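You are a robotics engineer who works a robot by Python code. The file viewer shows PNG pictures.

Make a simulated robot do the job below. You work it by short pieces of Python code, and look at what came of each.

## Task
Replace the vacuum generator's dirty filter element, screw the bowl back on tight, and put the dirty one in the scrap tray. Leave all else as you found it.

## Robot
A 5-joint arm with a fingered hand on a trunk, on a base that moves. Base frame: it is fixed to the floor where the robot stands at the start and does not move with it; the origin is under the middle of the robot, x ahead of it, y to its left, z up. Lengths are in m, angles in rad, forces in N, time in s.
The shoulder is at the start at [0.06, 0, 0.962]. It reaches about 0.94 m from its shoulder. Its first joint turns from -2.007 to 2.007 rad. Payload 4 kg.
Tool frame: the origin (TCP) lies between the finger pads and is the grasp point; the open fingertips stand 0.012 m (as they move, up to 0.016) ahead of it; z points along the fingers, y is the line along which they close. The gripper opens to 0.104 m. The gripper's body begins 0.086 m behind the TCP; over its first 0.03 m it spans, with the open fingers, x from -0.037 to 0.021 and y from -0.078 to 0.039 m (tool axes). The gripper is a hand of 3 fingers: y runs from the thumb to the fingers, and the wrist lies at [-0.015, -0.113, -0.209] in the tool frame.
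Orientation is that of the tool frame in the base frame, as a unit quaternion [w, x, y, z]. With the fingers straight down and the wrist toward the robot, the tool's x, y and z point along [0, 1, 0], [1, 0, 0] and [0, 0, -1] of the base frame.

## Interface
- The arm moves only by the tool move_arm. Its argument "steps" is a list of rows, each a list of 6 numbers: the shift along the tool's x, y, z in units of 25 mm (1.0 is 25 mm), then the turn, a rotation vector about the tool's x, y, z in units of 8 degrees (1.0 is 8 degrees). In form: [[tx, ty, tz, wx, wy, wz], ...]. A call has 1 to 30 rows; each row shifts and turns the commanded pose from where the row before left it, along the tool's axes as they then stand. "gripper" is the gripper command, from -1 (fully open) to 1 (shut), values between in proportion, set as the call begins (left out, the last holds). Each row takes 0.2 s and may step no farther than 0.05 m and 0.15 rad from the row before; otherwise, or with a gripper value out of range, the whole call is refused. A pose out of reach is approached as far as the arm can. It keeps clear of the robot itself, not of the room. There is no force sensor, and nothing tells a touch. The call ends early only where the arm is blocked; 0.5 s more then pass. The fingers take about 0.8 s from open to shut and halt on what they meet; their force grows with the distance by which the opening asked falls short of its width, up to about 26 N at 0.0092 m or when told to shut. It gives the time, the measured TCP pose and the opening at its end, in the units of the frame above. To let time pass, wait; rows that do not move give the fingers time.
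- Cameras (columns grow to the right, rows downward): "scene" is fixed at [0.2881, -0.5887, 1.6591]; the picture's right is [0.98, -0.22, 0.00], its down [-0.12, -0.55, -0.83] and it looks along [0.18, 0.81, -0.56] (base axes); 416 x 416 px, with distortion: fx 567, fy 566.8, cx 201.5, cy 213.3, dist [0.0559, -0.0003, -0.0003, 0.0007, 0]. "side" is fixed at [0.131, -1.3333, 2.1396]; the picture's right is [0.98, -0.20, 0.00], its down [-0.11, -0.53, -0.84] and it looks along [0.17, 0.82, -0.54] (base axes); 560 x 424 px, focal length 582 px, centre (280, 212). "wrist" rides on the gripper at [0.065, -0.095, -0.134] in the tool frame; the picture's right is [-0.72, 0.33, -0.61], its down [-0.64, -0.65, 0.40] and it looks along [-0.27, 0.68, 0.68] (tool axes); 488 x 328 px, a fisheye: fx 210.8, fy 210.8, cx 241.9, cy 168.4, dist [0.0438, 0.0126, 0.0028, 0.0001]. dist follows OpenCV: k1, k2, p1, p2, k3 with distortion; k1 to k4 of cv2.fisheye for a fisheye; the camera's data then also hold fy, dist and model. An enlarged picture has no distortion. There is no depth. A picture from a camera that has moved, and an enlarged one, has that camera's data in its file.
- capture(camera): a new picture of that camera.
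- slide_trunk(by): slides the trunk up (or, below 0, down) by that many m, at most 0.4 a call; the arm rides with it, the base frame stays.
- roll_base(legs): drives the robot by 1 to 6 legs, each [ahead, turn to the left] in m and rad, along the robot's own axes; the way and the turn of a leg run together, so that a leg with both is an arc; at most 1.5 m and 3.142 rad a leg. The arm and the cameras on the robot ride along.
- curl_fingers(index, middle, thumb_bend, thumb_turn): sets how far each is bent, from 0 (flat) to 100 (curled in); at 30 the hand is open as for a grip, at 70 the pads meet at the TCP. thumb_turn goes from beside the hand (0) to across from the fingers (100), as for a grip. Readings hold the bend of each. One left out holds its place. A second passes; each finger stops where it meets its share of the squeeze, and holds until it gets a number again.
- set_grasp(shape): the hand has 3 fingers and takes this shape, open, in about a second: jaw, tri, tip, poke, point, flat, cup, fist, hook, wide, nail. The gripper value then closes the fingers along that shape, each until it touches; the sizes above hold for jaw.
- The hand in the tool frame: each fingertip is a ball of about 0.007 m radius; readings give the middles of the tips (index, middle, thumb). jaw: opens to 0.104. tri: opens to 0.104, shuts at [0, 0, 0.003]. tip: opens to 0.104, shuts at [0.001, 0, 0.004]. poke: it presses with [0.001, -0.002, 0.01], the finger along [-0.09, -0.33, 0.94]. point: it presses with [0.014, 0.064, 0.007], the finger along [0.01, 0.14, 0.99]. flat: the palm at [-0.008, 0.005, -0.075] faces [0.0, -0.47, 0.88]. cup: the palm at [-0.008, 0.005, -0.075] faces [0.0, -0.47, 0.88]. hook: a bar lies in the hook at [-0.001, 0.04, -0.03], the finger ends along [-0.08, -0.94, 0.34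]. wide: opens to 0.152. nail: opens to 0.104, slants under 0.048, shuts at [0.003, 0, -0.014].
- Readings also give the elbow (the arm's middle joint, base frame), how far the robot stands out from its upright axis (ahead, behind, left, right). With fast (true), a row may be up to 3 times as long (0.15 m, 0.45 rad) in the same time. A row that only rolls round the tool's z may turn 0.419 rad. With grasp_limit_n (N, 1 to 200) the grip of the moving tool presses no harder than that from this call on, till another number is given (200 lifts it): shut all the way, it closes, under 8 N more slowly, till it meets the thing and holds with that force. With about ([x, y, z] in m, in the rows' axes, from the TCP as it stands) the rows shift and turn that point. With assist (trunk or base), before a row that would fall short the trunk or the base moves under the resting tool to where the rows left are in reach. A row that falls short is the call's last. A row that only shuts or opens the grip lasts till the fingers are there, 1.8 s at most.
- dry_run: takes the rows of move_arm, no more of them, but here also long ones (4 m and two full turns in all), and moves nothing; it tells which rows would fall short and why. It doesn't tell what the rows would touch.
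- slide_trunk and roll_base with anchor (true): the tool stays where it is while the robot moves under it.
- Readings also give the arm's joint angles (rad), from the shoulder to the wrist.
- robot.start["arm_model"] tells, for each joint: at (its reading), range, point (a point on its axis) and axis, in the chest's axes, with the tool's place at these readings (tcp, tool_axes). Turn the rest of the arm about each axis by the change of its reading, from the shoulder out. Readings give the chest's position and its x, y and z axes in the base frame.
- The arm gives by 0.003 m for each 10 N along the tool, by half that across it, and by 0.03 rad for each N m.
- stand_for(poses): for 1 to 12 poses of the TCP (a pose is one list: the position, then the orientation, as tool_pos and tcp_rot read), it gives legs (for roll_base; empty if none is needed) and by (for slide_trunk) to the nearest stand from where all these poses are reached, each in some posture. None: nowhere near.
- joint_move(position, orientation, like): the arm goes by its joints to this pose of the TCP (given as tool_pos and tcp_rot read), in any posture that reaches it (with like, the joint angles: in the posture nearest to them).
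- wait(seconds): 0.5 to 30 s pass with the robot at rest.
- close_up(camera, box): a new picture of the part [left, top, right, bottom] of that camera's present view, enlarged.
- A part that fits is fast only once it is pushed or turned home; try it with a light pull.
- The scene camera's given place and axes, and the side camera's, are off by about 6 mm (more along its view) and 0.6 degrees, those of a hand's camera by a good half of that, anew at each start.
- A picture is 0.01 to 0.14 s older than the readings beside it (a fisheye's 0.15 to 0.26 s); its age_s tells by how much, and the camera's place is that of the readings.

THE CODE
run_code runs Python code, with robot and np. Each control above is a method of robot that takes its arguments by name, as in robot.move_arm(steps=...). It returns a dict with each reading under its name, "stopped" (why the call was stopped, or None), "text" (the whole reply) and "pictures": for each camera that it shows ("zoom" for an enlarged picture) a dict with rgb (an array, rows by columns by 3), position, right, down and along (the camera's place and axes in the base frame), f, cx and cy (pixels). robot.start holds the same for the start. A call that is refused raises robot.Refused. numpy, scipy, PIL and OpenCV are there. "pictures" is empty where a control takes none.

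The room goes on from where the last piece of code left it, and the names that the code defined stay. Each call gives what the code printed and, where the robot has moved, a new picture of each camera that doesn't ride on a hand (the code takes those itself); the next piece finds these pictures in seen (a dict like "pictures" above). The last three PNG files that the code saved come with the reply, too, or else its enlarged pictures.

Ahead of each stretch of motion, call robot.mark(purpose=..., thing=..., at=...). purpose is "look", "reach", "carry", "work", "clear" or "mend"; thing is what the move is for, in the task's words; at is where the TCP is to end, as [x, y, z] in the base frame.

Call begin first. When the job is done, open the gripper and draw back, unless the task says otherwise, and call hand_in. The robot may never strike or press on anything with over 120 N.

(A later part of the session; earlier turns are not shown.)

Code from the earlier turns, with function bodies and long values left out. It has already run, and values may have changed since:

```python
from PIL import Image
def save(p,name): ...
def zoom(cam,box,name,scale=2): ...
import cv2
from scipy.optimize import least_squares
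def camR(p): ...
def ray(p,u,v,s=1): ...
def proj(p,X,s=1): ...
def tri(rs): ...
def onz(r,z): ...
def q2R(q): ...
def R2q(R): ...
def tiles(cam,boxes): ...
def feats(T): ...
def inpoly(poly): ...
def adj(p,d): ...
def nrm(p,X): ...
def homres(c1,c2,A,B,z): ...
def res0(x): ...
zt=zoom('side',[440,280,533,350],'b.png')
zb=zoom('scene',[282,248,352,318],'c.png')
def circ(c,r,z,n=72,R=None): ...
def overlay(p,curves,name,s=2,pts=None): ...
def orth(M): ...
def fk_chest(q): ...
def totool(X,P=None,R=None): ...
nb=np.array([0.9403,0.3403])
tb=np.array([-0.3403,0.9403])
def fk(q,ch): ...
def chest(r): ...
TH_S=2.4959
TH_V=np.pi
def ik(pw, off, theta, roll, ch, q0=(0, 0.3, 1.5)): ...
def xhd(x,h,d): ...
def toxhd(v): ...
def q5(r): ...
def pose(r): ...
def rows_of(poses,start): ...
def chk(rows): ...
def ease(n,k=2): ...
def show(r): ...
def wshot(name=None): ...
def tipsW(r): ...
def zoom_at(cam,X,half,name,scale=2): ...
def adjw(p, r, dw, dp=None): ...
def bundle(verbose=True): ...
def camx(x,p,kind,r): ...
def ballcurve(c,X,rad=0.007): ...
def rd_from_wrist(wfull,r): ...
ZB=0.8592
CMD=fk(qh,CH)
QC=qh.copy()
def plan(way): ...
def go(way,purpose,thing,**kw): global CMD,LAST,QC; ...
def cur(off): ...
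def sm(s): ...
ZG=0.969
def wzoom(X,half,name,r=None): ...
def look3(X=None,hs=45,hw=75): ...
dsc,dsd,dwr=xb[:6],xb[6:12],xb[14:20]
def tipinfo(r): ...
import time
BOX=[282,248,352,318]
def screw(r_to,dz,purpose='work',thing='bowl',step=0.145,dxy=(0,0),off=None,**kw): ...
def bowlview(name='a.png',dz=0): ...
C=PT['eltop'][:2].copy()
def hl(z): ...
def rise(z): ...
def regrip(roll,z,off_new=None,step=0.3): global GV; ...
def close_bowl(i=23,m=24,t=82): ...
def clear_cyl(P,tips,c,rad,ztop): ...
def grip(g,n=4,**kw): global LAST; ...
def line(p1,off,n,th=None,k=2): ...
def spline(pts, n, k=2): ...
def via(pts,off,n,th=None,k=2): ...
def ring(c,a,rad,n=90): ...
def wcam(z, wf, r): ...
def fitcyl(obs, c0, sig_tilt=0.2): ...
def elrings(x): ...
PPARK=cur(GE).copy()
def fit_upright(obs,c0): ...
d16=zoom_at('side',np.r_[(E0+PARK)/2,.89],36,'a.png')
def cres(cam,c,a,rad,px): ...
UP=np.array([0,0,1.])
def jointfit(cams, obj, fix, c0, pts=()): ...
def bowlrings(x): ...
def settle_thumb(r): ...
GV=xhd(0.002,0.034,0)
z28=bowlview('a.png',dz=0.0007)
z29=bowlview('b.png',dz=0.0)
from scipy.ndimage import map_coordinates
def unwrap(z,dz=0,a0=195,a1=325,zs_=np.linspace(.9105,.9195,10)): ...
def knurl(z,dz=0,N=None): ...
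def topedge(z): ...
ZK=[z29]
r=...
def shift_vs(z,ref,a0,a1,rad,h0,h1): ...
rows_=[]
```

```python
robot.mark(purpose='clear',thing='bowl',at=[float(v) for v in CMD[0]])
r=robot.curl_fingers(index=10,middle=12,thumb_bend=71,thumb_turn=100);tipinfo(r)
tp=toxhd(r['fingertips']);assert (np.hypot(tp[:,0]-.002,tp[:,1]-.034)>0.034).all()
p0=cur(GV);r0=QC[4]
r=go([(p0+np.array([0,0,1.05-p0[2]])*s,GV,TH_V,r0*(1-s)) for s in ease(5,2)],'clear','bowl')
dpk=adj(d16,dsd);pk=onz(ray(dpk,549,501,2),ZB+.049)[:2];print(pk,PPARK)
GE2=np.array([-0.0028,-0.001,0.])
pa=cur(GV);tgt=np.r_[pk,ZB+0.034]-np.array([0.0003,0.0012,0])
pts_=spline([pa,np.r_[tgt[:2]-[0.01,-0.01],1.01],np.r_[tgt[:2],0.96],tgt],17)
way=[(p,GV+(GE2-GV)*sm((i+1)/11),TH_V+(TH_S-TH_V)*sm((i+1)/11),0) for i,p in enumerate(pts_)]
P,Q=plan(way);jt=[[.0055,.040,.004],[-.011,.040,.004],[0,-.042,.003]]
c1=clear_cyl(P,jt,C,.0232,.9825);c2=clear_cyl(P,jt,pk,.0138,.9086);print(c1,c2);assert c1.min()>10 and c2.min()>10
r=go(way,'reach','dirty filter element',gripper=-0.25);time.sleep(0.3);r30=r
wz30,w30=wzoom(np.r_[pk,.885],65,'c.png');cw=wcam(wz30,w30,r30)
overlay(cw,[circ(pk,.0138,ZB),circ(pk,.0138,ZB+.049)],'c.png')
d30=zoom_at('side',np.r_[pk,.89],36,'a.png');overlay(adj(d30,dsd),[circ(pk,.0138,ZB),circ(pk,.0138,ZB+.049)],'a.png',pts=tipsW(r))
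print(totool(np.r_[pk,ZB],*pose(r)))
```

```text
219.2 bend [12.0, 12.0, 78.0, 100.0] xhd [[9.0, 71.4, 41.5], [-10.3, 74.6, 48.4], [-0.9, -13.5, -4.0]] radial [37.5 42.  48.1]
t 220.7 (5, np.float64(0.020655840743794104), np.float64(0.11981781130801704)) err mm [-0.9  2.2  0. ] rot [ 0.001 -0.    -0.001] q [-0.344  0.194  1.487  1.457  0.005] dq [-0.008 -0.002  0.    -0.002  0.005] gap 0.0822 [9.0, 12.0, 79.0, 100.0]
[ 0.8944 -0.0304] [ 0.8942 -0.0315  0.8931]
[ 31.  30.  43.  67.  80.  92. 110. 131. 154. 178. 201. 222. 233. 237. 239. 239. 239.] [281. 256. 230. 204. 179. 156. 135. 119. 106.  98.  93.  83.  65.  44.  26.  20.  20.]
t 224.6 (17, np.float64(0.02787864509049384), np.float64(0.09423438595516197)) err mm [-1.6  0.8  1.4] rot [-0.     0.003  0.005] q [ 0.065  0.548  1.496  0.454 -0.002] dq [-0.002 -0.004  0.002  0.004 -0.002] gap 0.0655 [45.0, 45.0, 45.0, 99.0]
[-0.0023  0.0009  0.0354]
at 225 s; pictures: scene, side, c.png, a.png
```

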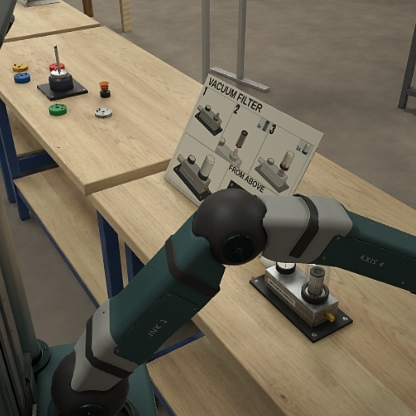

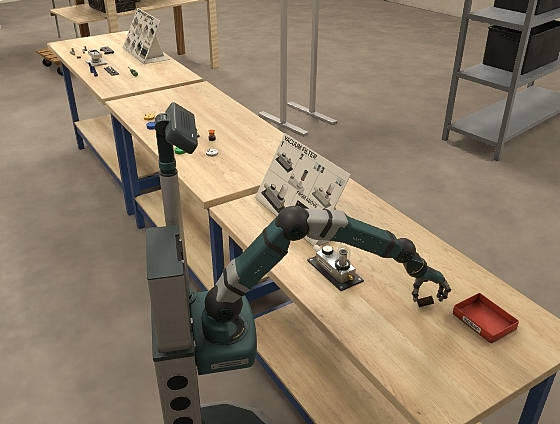

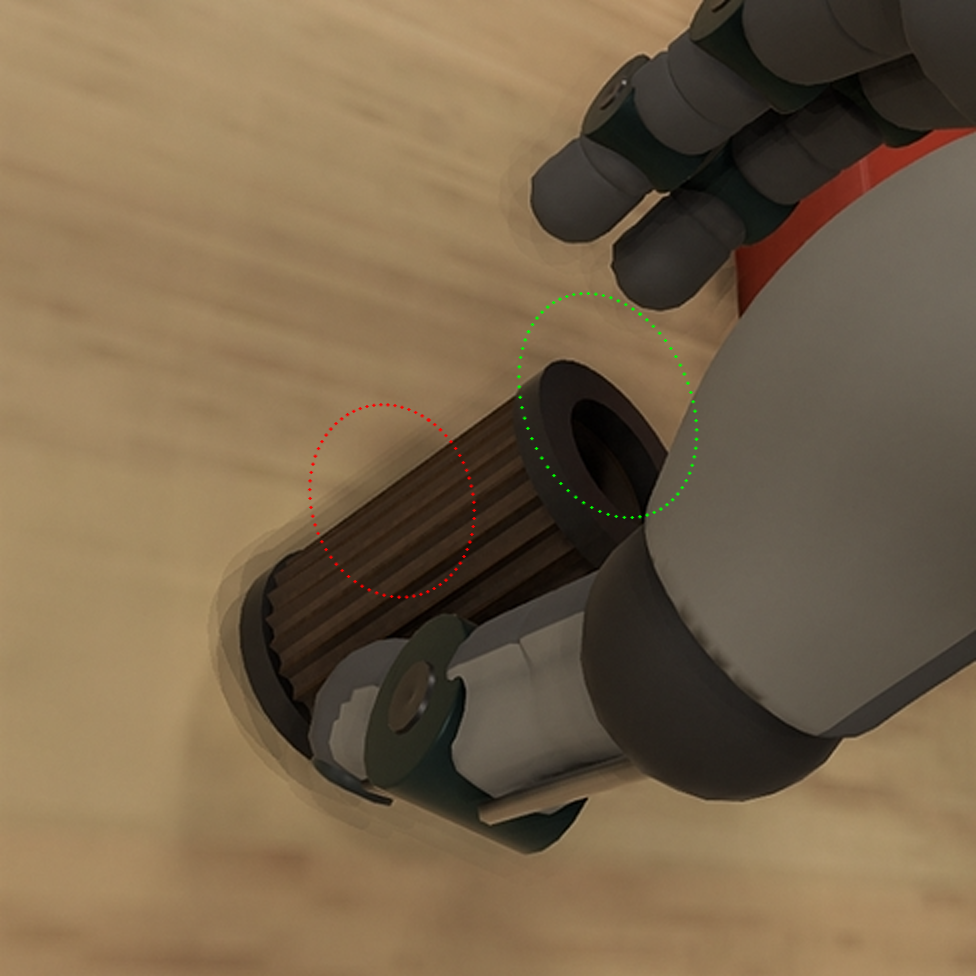

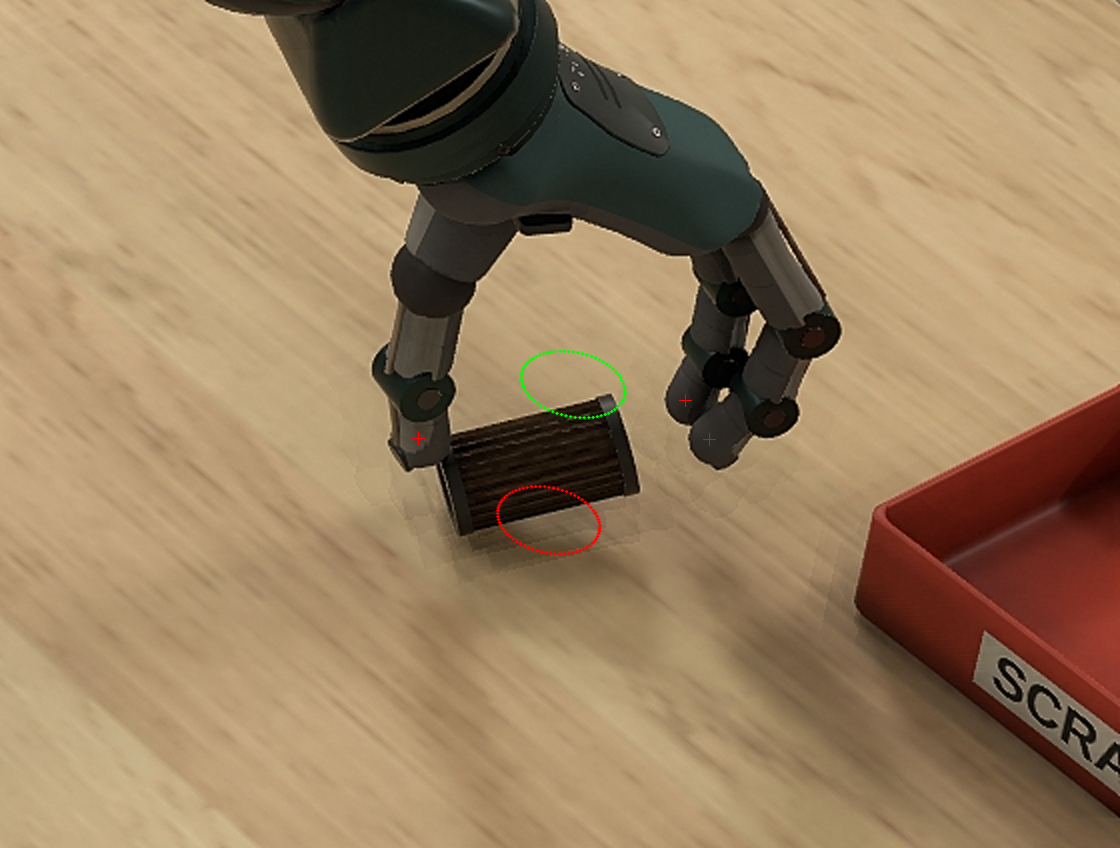

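```python
r=robot.wait(seconds=0.5);r31=r;show(r)
wz31,w31=wzoom(np.r_[pk,.875],65,'c.png');cw=wcam(wz31,w31,r31)
d31=zoom_at('side',np.r_[pk,.89],36,'a.png');cd=adj(d31,dsd)
zoom('side',[310,235,390,295],'b.png');
```

```text
{'stopped': None, 'time': 225.1, 'tool_pos': [0.8952, -0.0264, 0.894], 'tcp_rot': [-0.001, 0.728, 0.685, -0.001], 'finger_gap': 0.0655, 'bend': [45.0, 45.0, 45.0, 99.0], 'joint angles': [0.063, 0.548, 0.0, 1.496, 0.0, 0.454, -0.002], 'chest position': [0.1803, -0.0007, 0.9617]}
tips [[0.0061, 0.0387, 0.004], [-0.0106, 0.0392, 0.0035], [0.0005, -0.0398, 0.0032]]
at 225 s; pictures: scene, side, c.png, a.png, b.png
```

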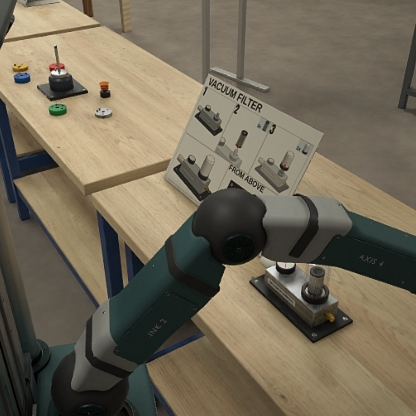

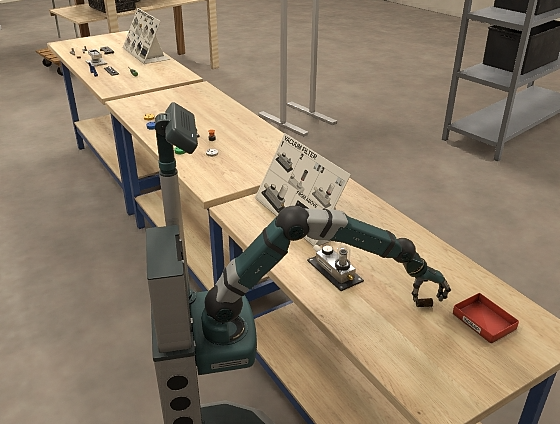

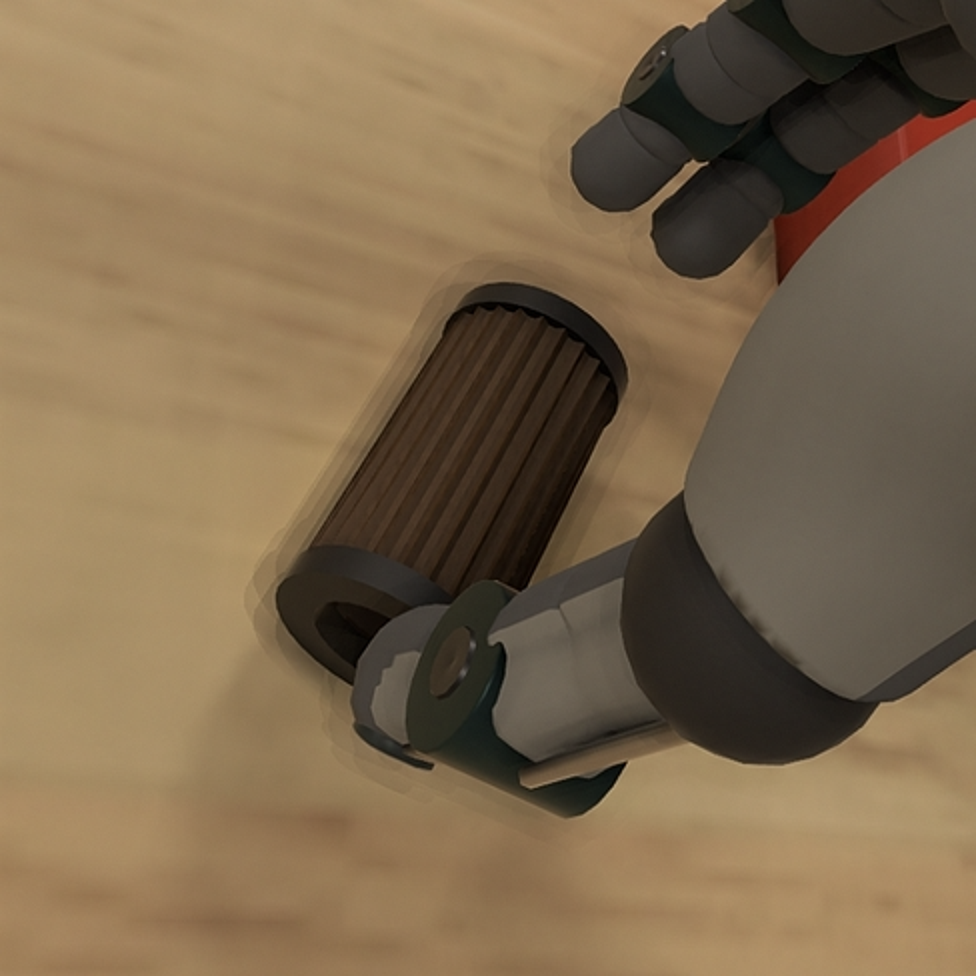

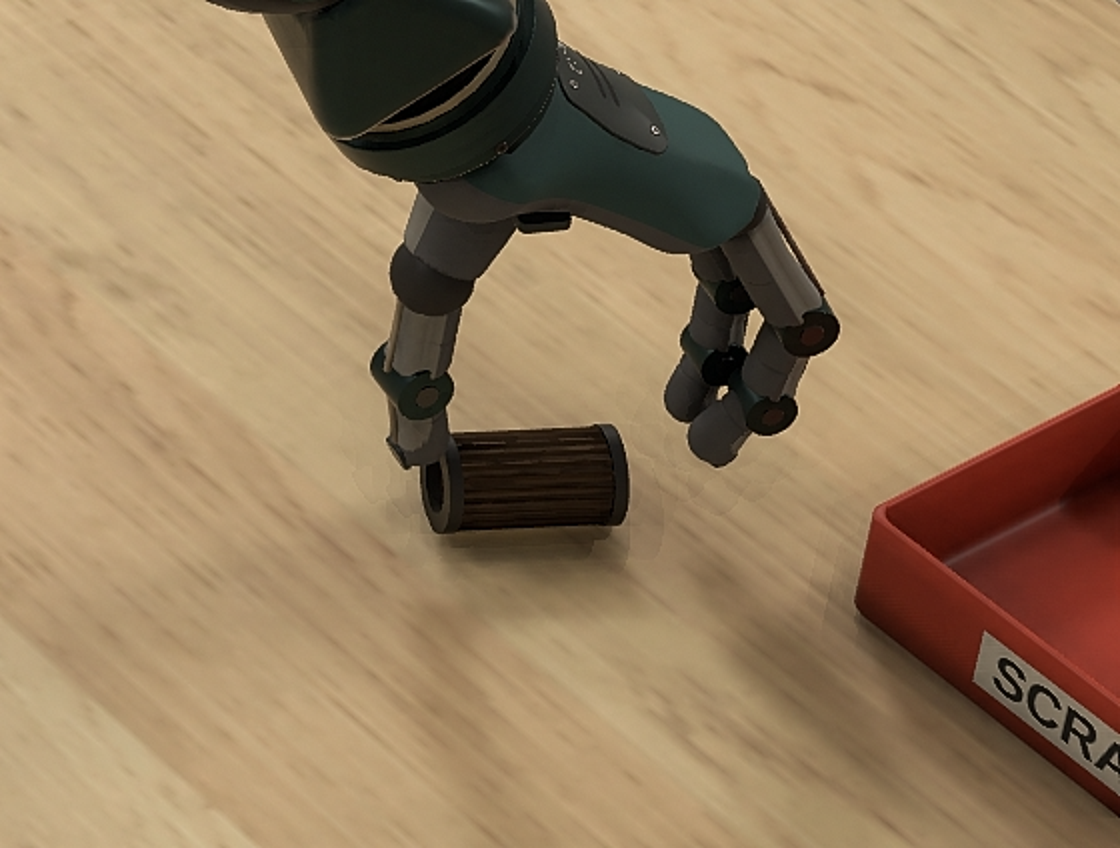

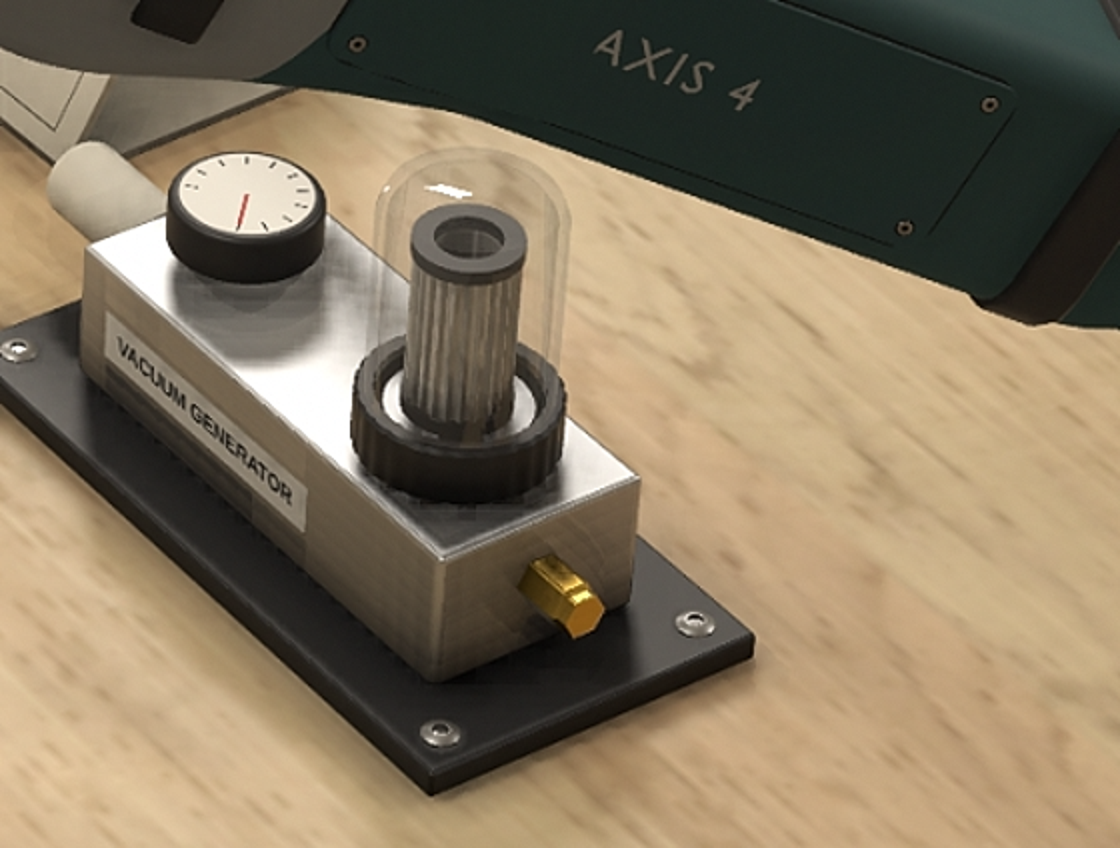

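```python
def fl(x):
    a=np.array([np.cos(x[2]),np.sin(x[2]),0.]);c=np.r_[x[:2],ZB+.0138]
    def rr(cam,cen,px):
        u_=np.cross(a,UP);t=np.linspace(0,2*np.pi,720);u=proj(cam,cen+.0138*(np.outer(np.cos(t),u_)+np.outer(np.sin(t),UP)),2);o=[]
        for q in px:
            q=np.array(q,float);i=np.hypot(*(u-q).T).argmin();tt=u[(i+1)%719]-u[i-1 if i else -2];tt/=np.linalg.norm(tt);n=np.array([tt[1],-tt[0]]);n*=np.sign(n@(u[i]-u.mean(0)));o.append(n@(q-u[i]))
        return o
    return np.r_[rr(cd,c-a*.0245,[(421,480),(428,520),(441,533),(450,500)]),rr(cd,c+a*.0245,[(611,424),(626,455),(629,495),(620,523)]),
      np.array(rr(cw,c-a*.0245,[(276,598),(290,572),(300,650),(345,680)])+rr(cw,c+a*.0245,[(470,290),(505,282),(570,303),(620,355),(627,385)]))*0.5]
s=least_squares(fl,[.888,-.03,-.2],x_scale=[.001,.001,.03]);print(s.x,s.fun.round(1));XL=s.x
print(totool(np.r_[XL[:2],ZB+.0138],*pose(r31)),'hand yaw',-QC[0])
r=robot.wait(seconds=0.5);d32=zoom_at('side',np.r_[pk,.89],36,'a.png')
print(np.abs(d32['rgb'].astype(int)-d31['rgb'].astype(int))[205:270,205:320].mean())
sdx=adj(zt,dsd)
TR=np.array([onz(ray(sdx,*u,2),ZB+.04) for u in [(168,308),(640,676),(955,497),(472,155)]]);print(TR,TR.mean(0))
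```

```text
[ 0.8872 -0.0271 -0.1386] [ 2.9  3.7  1.1 -2.7 -0.7 -0.   0.1 -0.3 -3.3  0.6  0.4 -1.4  1.2  2.1  2.5  2.   1.6]
[-0.0012 -0.0079  0.021 ] hand yaw -0.06711575738832537
0.9405574136008918
[[ 0.957  -0.0856  0.8992]
 [ 1.0104 -0.2337  0.8992]
 [ 1.1206 -0.1919  0.8992]
 [ 1.0647 -0.0454  0.8992]] [ 1.0382 -0.1392  0.8992]
at 226 s; pictures: scene, side, a.png
```

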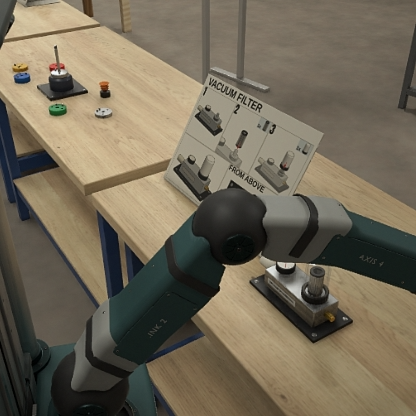

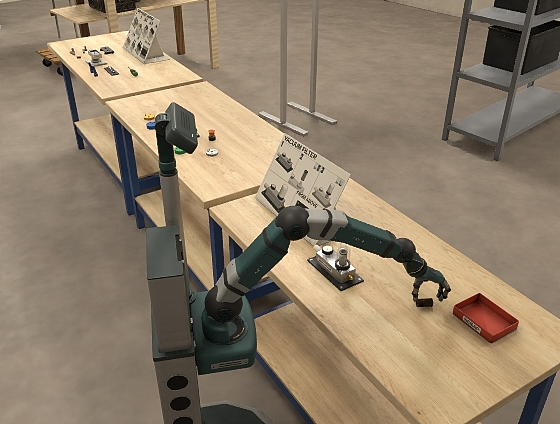

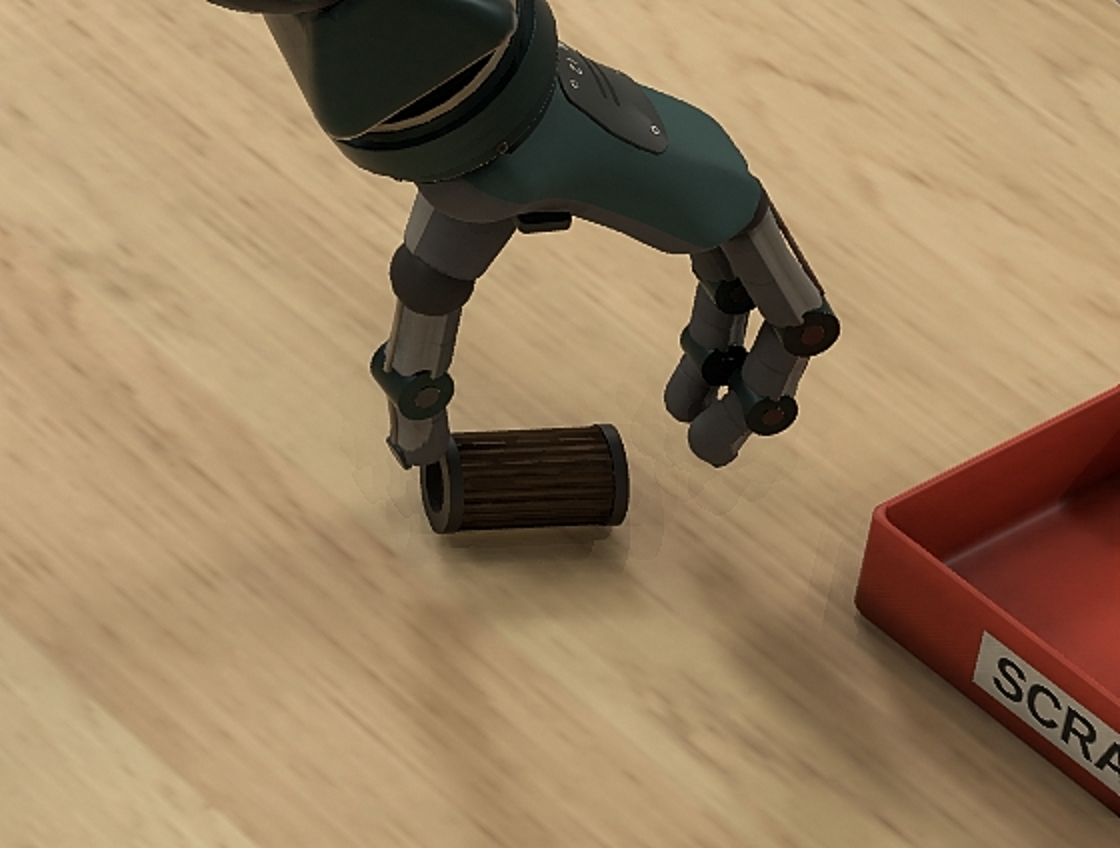

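```python
GL=np.array([-0.002,-0.001,0.004])
d=pose(r31)[1]@(totool(np.r_[XL[:2],ZB+.0138],*pose(r31))-GL);pa=cur(GL);print(d)
way=[(pa+np.r_[d[:2]*a,d[2]*b],GL,TH_S,0) for a,b in [(.5,-.1),(1,-.1),(1,.1),(1,.5),(1,.85),(1,1)]]
r=go(way,'mend','dirty filter element',gripper=-0.4)
r=grip(0.25,4)
pa=cur(GL)
r=go(line(pa+[0,0,.03],GL,4),'carry','dirty filter element');time.sleep(0.3);r33=r;print(r['fingertips'])
wz33,w33=wzoom(np.r_[XL[:2],.90],65,'c.png')
d33=zoom_at('side',np.r_[pk,.90],36,'a.png')
```

```text
[-0.0069  0.0013 -0.017 ]
t 227.0 (6, np.float64(0.006801205616500952), np.float64(0.0006264317123227188)) err mm [0.3 4.  1.5] rot [ 0.001 -0.001  0.003] q [0.059 0.55  1.546 0.4   0.002] dq [-0.007 -0.002  0.001  0.002  0.002] gap 0.0727 [42.0, 42.0, 42.0, 99.0]
t 229.1 gap 0.0408 [54.0, 55.0, 54.0, 100.0] [[6.6, 27.5, 3.9], [-11.3, 27.0, 4.5], [-0.2, -29.1, 3.2]] None
t 230.4 (4, np.float64(0.010000002746980388), np.float64(3.56086431054804e-06)) err mm [-1.3  2.4  0.4] rot [ 0.001 -0.001  0.003] q [0.061 0.513 1.515 0.468 0.002] dq [-0.005 -0.005  0.005  0.     0.002] gap 0.0411 [54.0, 55.0, 54.0, 100.0]
[[0.0066, 0.0275, 0.0039], [-0.0113, 0.027, 0.0045], [-0.0002, -0.0276, 0.0037]]
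at 230 s; pictures: scene, side, c.png, a.png
```

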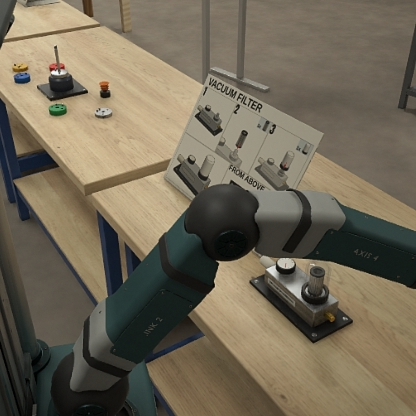

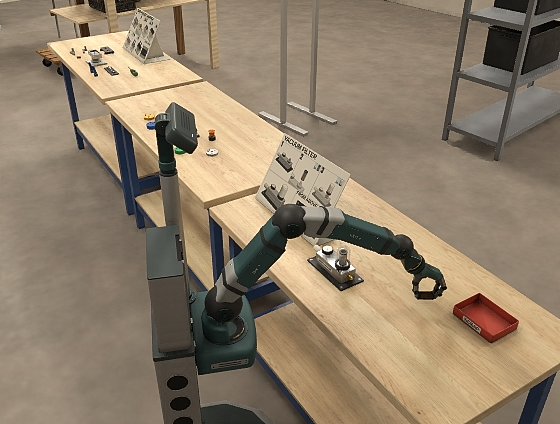

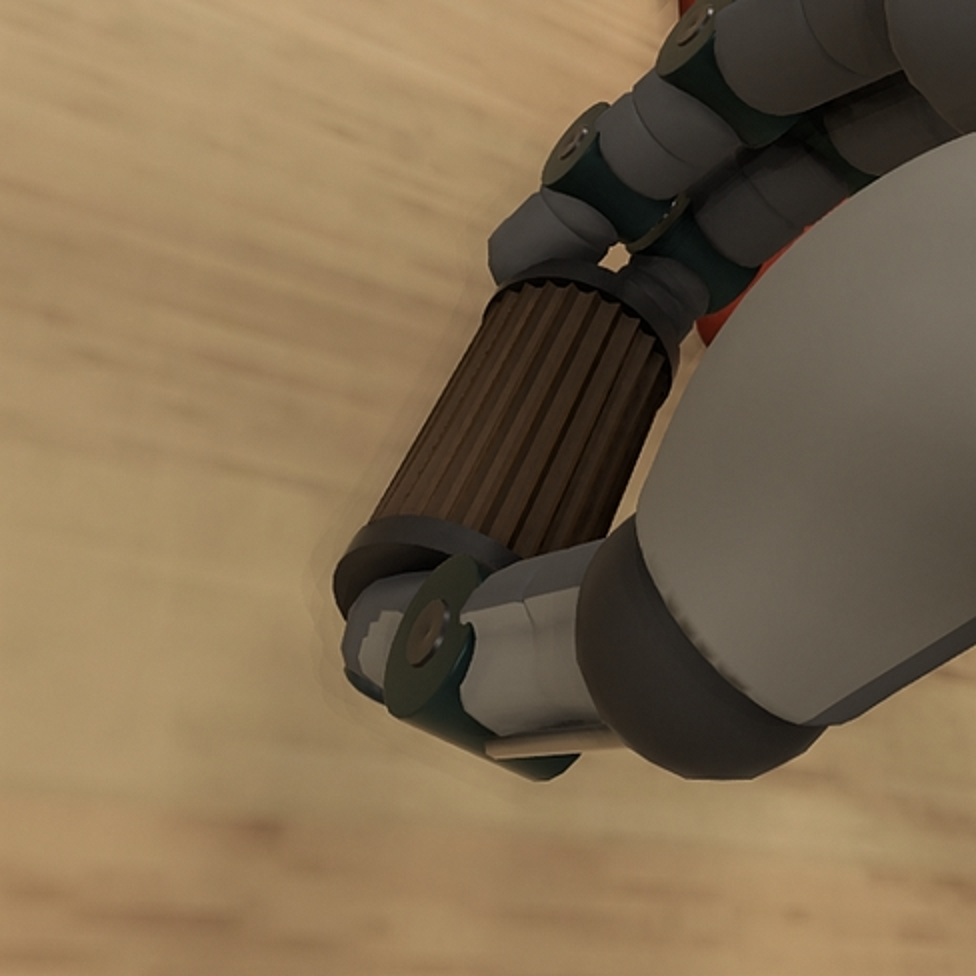

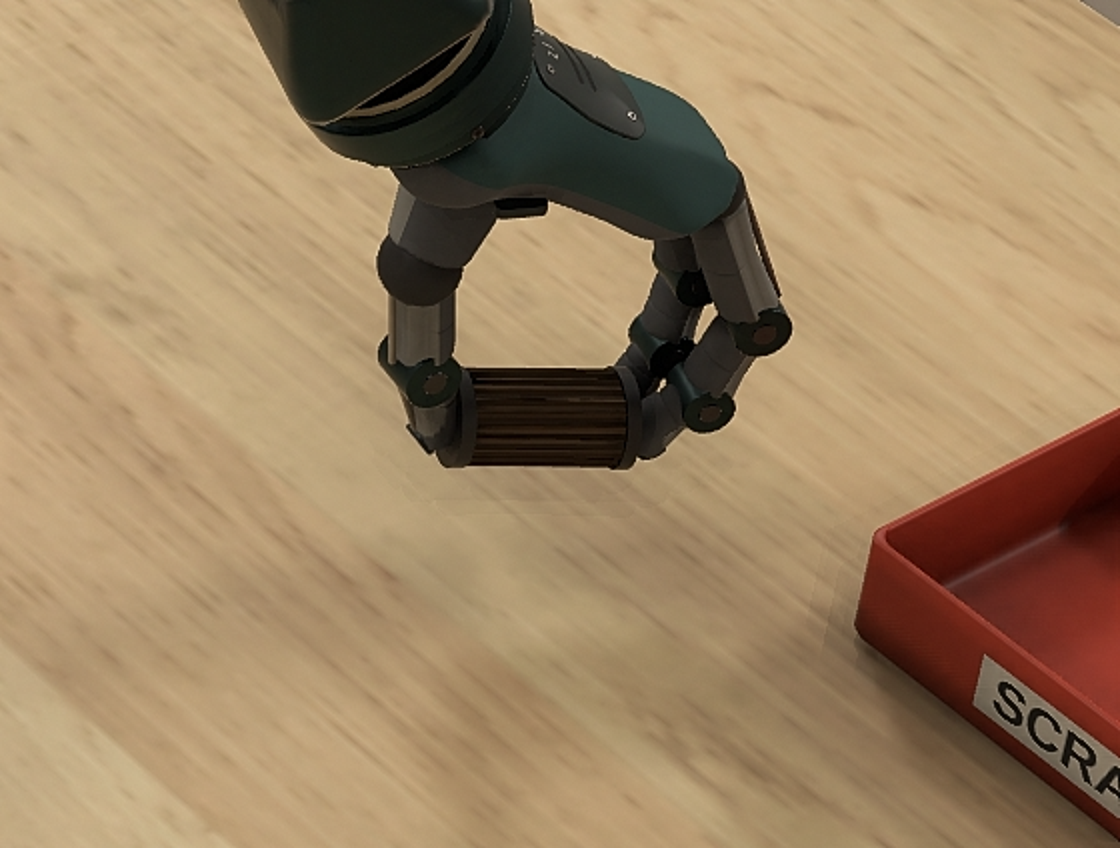

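```python
TT=TR.mean(0)[:2]+0.018*tb-0.004*nb-np.array([0,0.002]);print(TT)
pa=cur(GL);thT=TH_S-0.15
pts_=spline([pa,np.r_[pa[:2]+[.015,-.008],0.945],np.r_[TT,0.94],np.r_[TT,0.926]],13,3)
way=[(p,GL,TH_S+(thT-TH_S)*sm((i+1)/10),0) for i,p in enumerate(pts_)]
P,Q=plan(way);print(np.array(pts_),Q[-2],Q[-1])
r=go(way,'carry','dirty filter element',gripper=0.34);time.sleep(0.3);r34=r
wz34,w34=wzoom(np.r_[TT,.895],110,'c.png');cw=wcam(wz34,w34,r34)
edge=np.vstack([np.linspace(TR[i],TR[(i+1)%4],30) for i in range(4)])
overlay(cw,[edge],'c.png')
d34=zoom_at('side',np.r_[TT,.91],40,'a.png')
T=tipsW(r);print('tips in tray axes',((T[:,:2]-TR.mean(0)[:2])@np.array([nb,tb]).T),T[:,2])
```

```text
[ 1.0283 -0.1256]
[[ 0.8892 -0.0306  0.9079]
 [ 0.8932 -0.0327  0.9193]
 [ 0.9016 -0.0376  0.9346]
 [ 0.9155 -0.0469  0.9415]
 [ 0.9305 -0.0573  0.9432]
 [ 0.9456 -0.0678  0.9431]
 [ 0.9607 -0.0783  0.9427]
 [ 0.9757 -0.0889  0.9421]
 [ 0.9908 -0.0994  0.9414]
 [ 1.0058 -0.1099  0.9405]
 [ 1.0208 -0.1203  0.9384]
 [ 1.0283 -0.1256  0.9321]
 [ 1.0283 -0.1256  0.926 ]] [0.1747 0.9529 0.7289 0.6641 0.    ] [0.1747 0.9534 0.7451 0.6473 0.    ]
t 233.5 (13, np.float64(0.018382955884196646), np.float64(0.025738950775546342)) err mm [-0.   3.5 -0. ] rot [ 0.003 -0.002  0.001] q [0.169 0.946 0.756 0.642 0.002] dq [-0.006 -0.007  0.011 -0.005  0.002] gap 0.0393 [53.0, 57.0, 54.0, 100.0]
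tips in tray axes [[ 0.0258  0.0119]
 [ 0.0138  0.0005]
 [-0.0261  0.0334]] [0.9305 0.9306 0.9237]
at 234 s; pictures: scene, side, c.png, a.png
```

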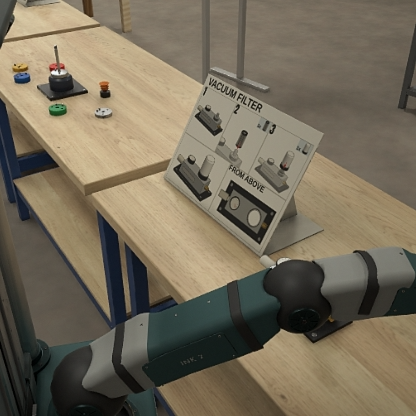

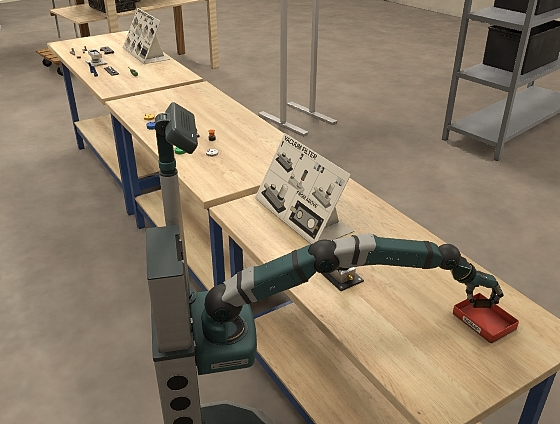

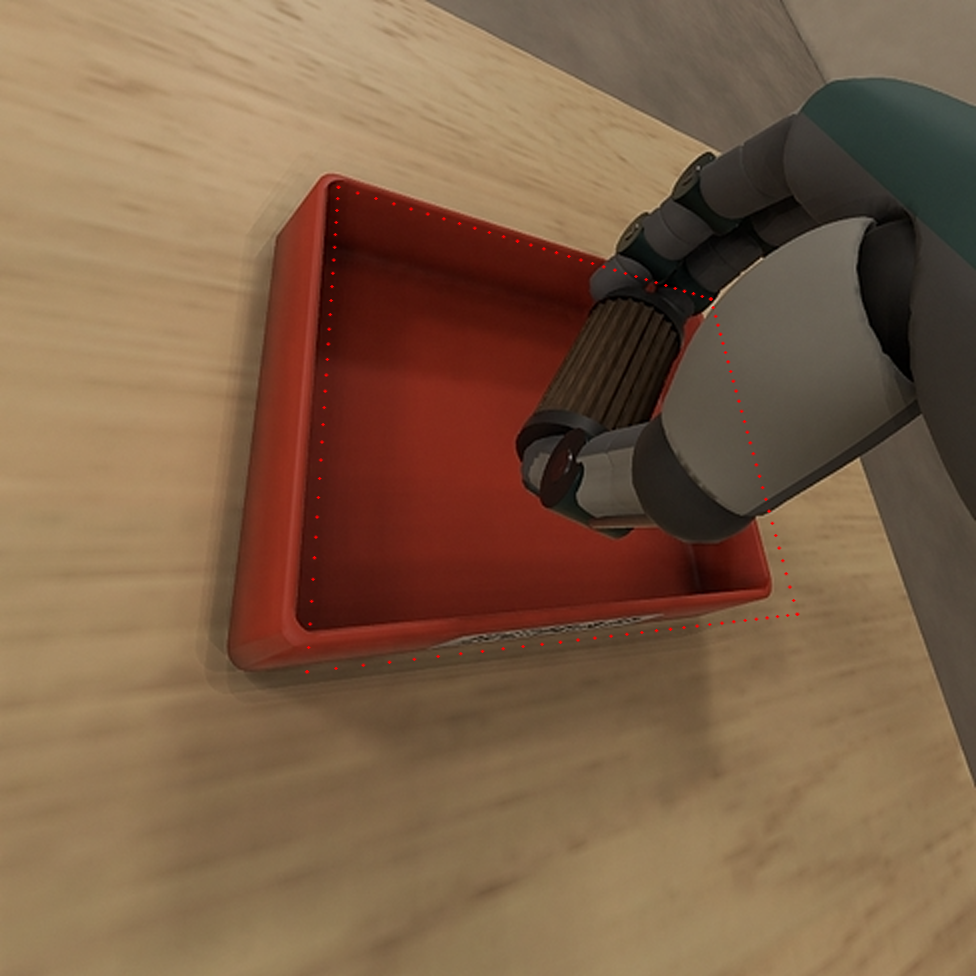

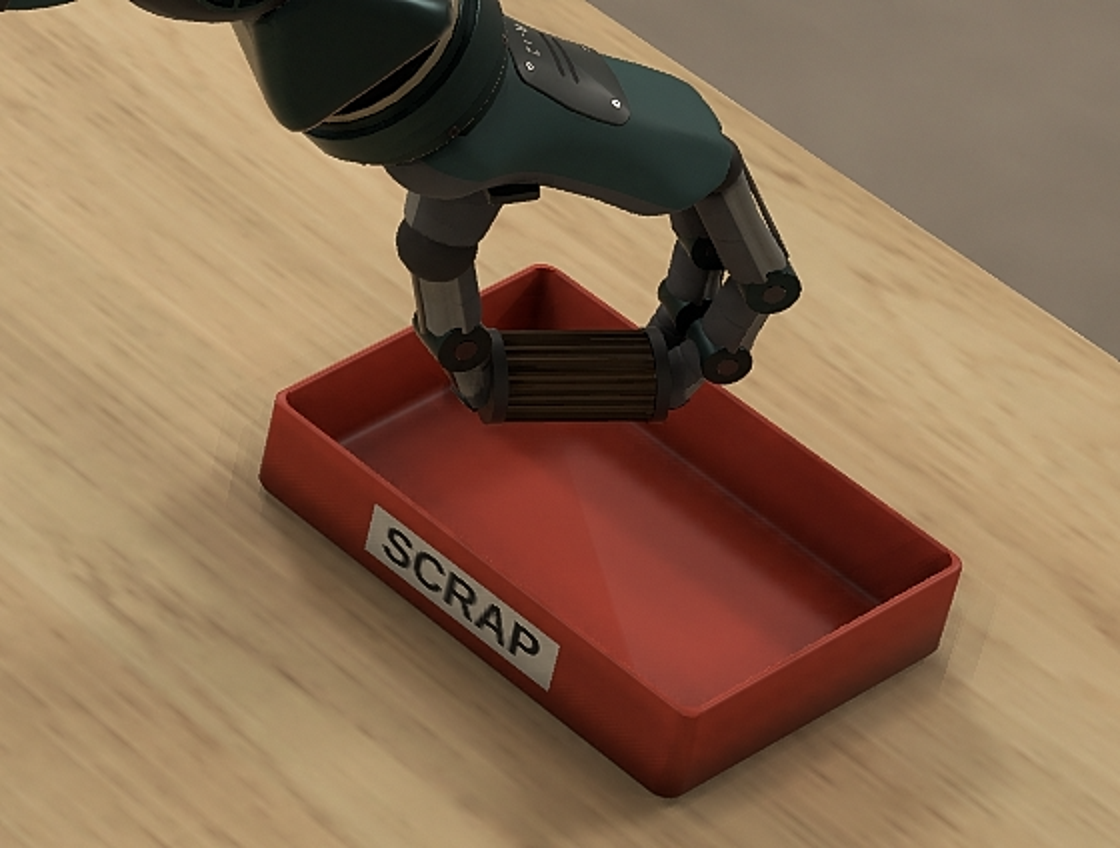

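```python
cd=adj(d34,dsd)
K=[tri([ray(cw,*a,2),ray(cd,*b,2)]) for a,b in [((293,645),(277,393)),((330,175),(541,264)),((770,597),(693,717))]]
print(K)
cen=(K[1][0]+K[2][0])/2;print('centre',cen,'half width',(K[1][0]-K[0][0])[:2]@nb/2)
T=tipsW(r34);tt=(T[:,:2]-cen[:2])@np.array([nb,tb]).T;print(tt)
sh=-(tt[0,0]+0.006+tt[2,0])/2*nb;print(sh)
pa=cur(GL);zend=ZB+0.003+0.0138+0.0037+0.0005
way=[(np.r_[pa[:2]+sh*a,pa[2]+(zend-pa[2])*b],GL,thT,0) for a,b in [(.7,.1),(1,.3),(1,.55),(1,.78),(1,.93),(1,1)]]
r=go(way,'carry','dirty filter element')
robot.mark(purpose='clear',thing='dirty filter element',at=[float(v) for v in CMD[0]])
r=grip(-0.12,3);time.sleep(0.3)
wz35,w35=wzoom(np.r_[TT,.88],90,'c.png');d35=zoom_at('side',np.r_[TT,.90],40,'a.png')
```

```text
[(array([ 0.9605, -0.0819,  0.8967]), [np.float64(0.0003631654677910395), np.float64(0.00036316546779077523)]), (array([ 1.0679, -0.0423,  0.8963]), [np.float64(0.0012061578699065333), np.float64(0.0012061578699066047)]), (array([ 1.0156, -0.2282,  0.8932]), [np.float64(0.0005721466115581242), np.float64(0.0005721466115584809)])]
centre [ 1.0418 -0.1352  0.8948] half width 0.057230696581274804
[[ 0.0211  0.0095]
 [ 0.0091 -0.0019]
 [-0.0308  0.0309]]
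[0.0017 0.0006]
t 235.1 (6, np.float64(0.011449998736012542), np.float64(0.0008007872039962849)) err mm [-0.6  2.  -0.2] rot [ 0.003  0.    -0.001] q [0.169 0.976 0.833 0.538 0.002] dq [-0.005 -0.005  0.01  -0.004  0.002] gap 0.0395 [53.0, 57.0, 54.0, 100.0]
t 236.5 gap 0.0577 [47.0, 48.0, 49.0, 100.0] [[6.6, 35.8, 3.5], [-9.8, 36.2, 3.1], [-0.4, -36.5, 3.2]] None
at 237 s; pictures: scene, side, c.png, a.png
```

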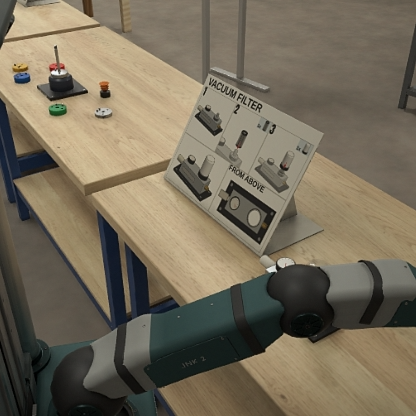

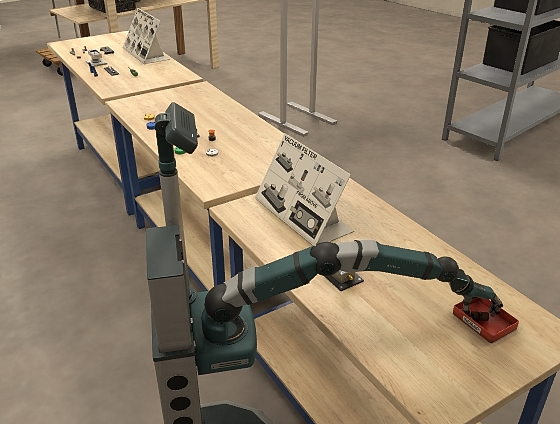

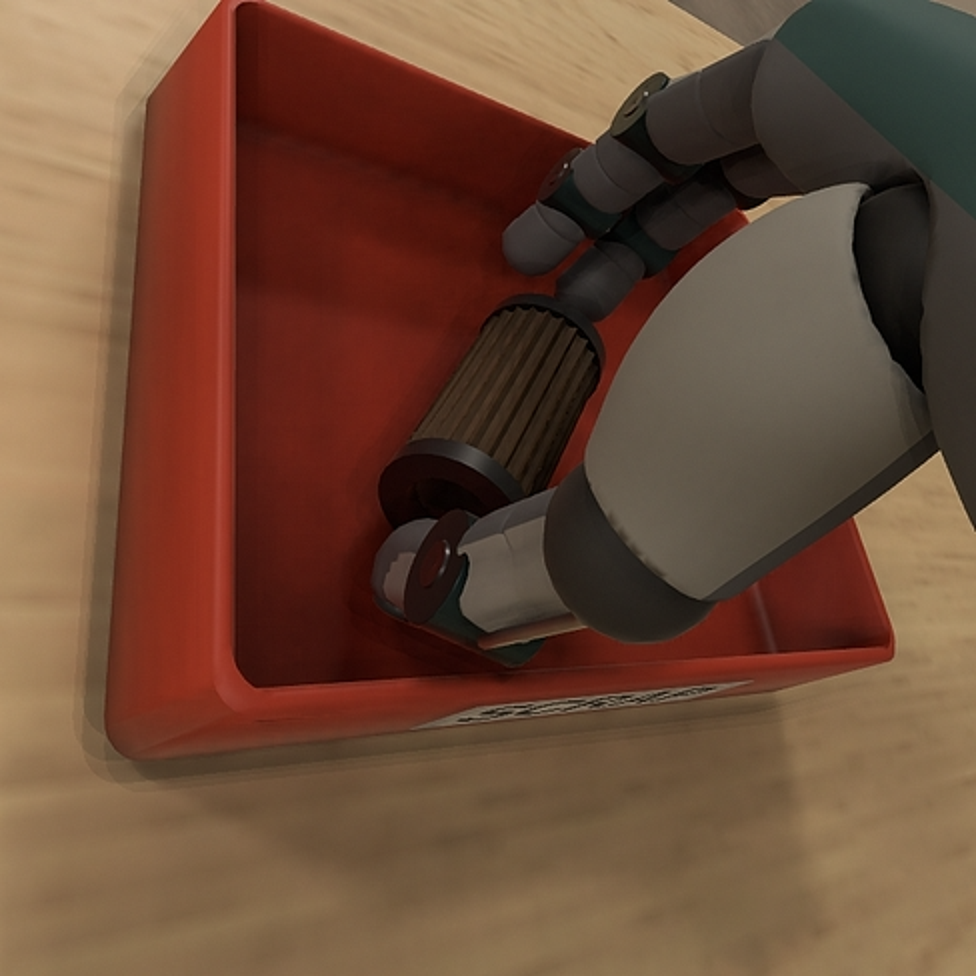

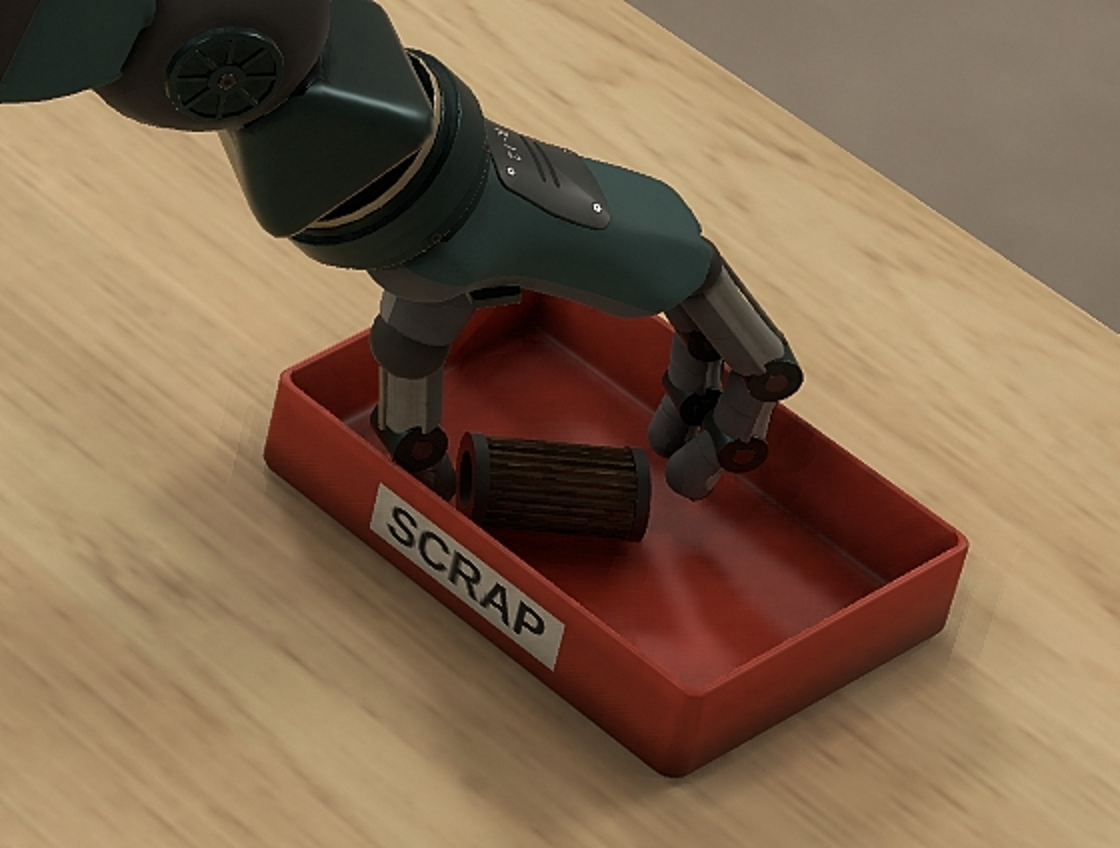

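```python
pa=cur(GL)
r=go([(pa+np.array([-0.004,0.0006,0.055])*s,GL,thT,0) for s in (.1,.3,.55,.8,1)],'clear','dirty filter element')
pa=cur(GL);tg=np.array([0.80,-0.10,1.12])
r=go([(pa+(tg-pa)*np.array([s,s,sm(s*0.5+0.5)*2-1]),GL,thT+(TH_S-thT)*s,0) for s in ease(11,2)],'clear','dirty filter element',gripper=-1)
r=robot.wait(seconds=0.5);show(r)
zf=zoom('scene',BOX,'a.png')
print('height vs start',rise(zf),shift_vs(zf,zb,225,275,.0255,.921,.9275),shift_vs(zf,zb,45,85,.019,.9805,.9855),'knurl',knurl(zf),knurl(ZK[2]))
zt2=zoom('side',[440,280,533,350],'b.png')
zs2=zoom('side',[240,120,400,310],'c.png',1)
```

```text
t 238.0 (5, np.float64(0.013787127680318853), np.float64(2.6249399278696496e-05)) err mm [-0.3  2.6  0.9] rot [ 0.003 -0.002  0.001] q [0.169 0.93  0.759 0.653 0.002] dq [-0.005 -0.009  0.012 -0.008  0.002] gap 0.0577 [47.0, 48.0, 49.0, 100.0]
t 240.6 (11, np.float64(0.03556980286616916), np.float64(0.015374133825349965)) err mm [0.  2.1 0.9] rot [ 0.003 -0.     0.002] q [0.194 0.194 1.353 0.949 0.003] dq [-0.006 -0.001 -0.001  0.001  0.003] gap 0.0978 [30.0, 30.0, 34.0, 98.0]
{'stopped': None, 'time': 241.2, 'tool_pos': [0.801, -0.0959, 1.1251], 'tcp_rot': [-0.002, 0.773, 0.634, 0.0], 'finger_gap': 0.0978, 'bend': [30.0, 30.0, 34.0, 98.0], 'joint angles': [0.194, 0.194, 0.0, 1.353, 0.0, 0.951, 0.003], 'chest position': [0.1803, -0.0007, 0.9617]}
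tips [[0.006, 0.0571, 0.0035], [-0.011, 0.0592, 0.0034], [0.0008, -0.0588, 0.0027]]
height vs start (np.float64(0.0), np.float64(0.0), 164) -0.02 0.0 knurl (np.int64(25), -3.47, 217.2) (np.int64(25), -3.51, 207.3)
at 244 s; pictures: scene, side, a.png, b.png, c.png
```

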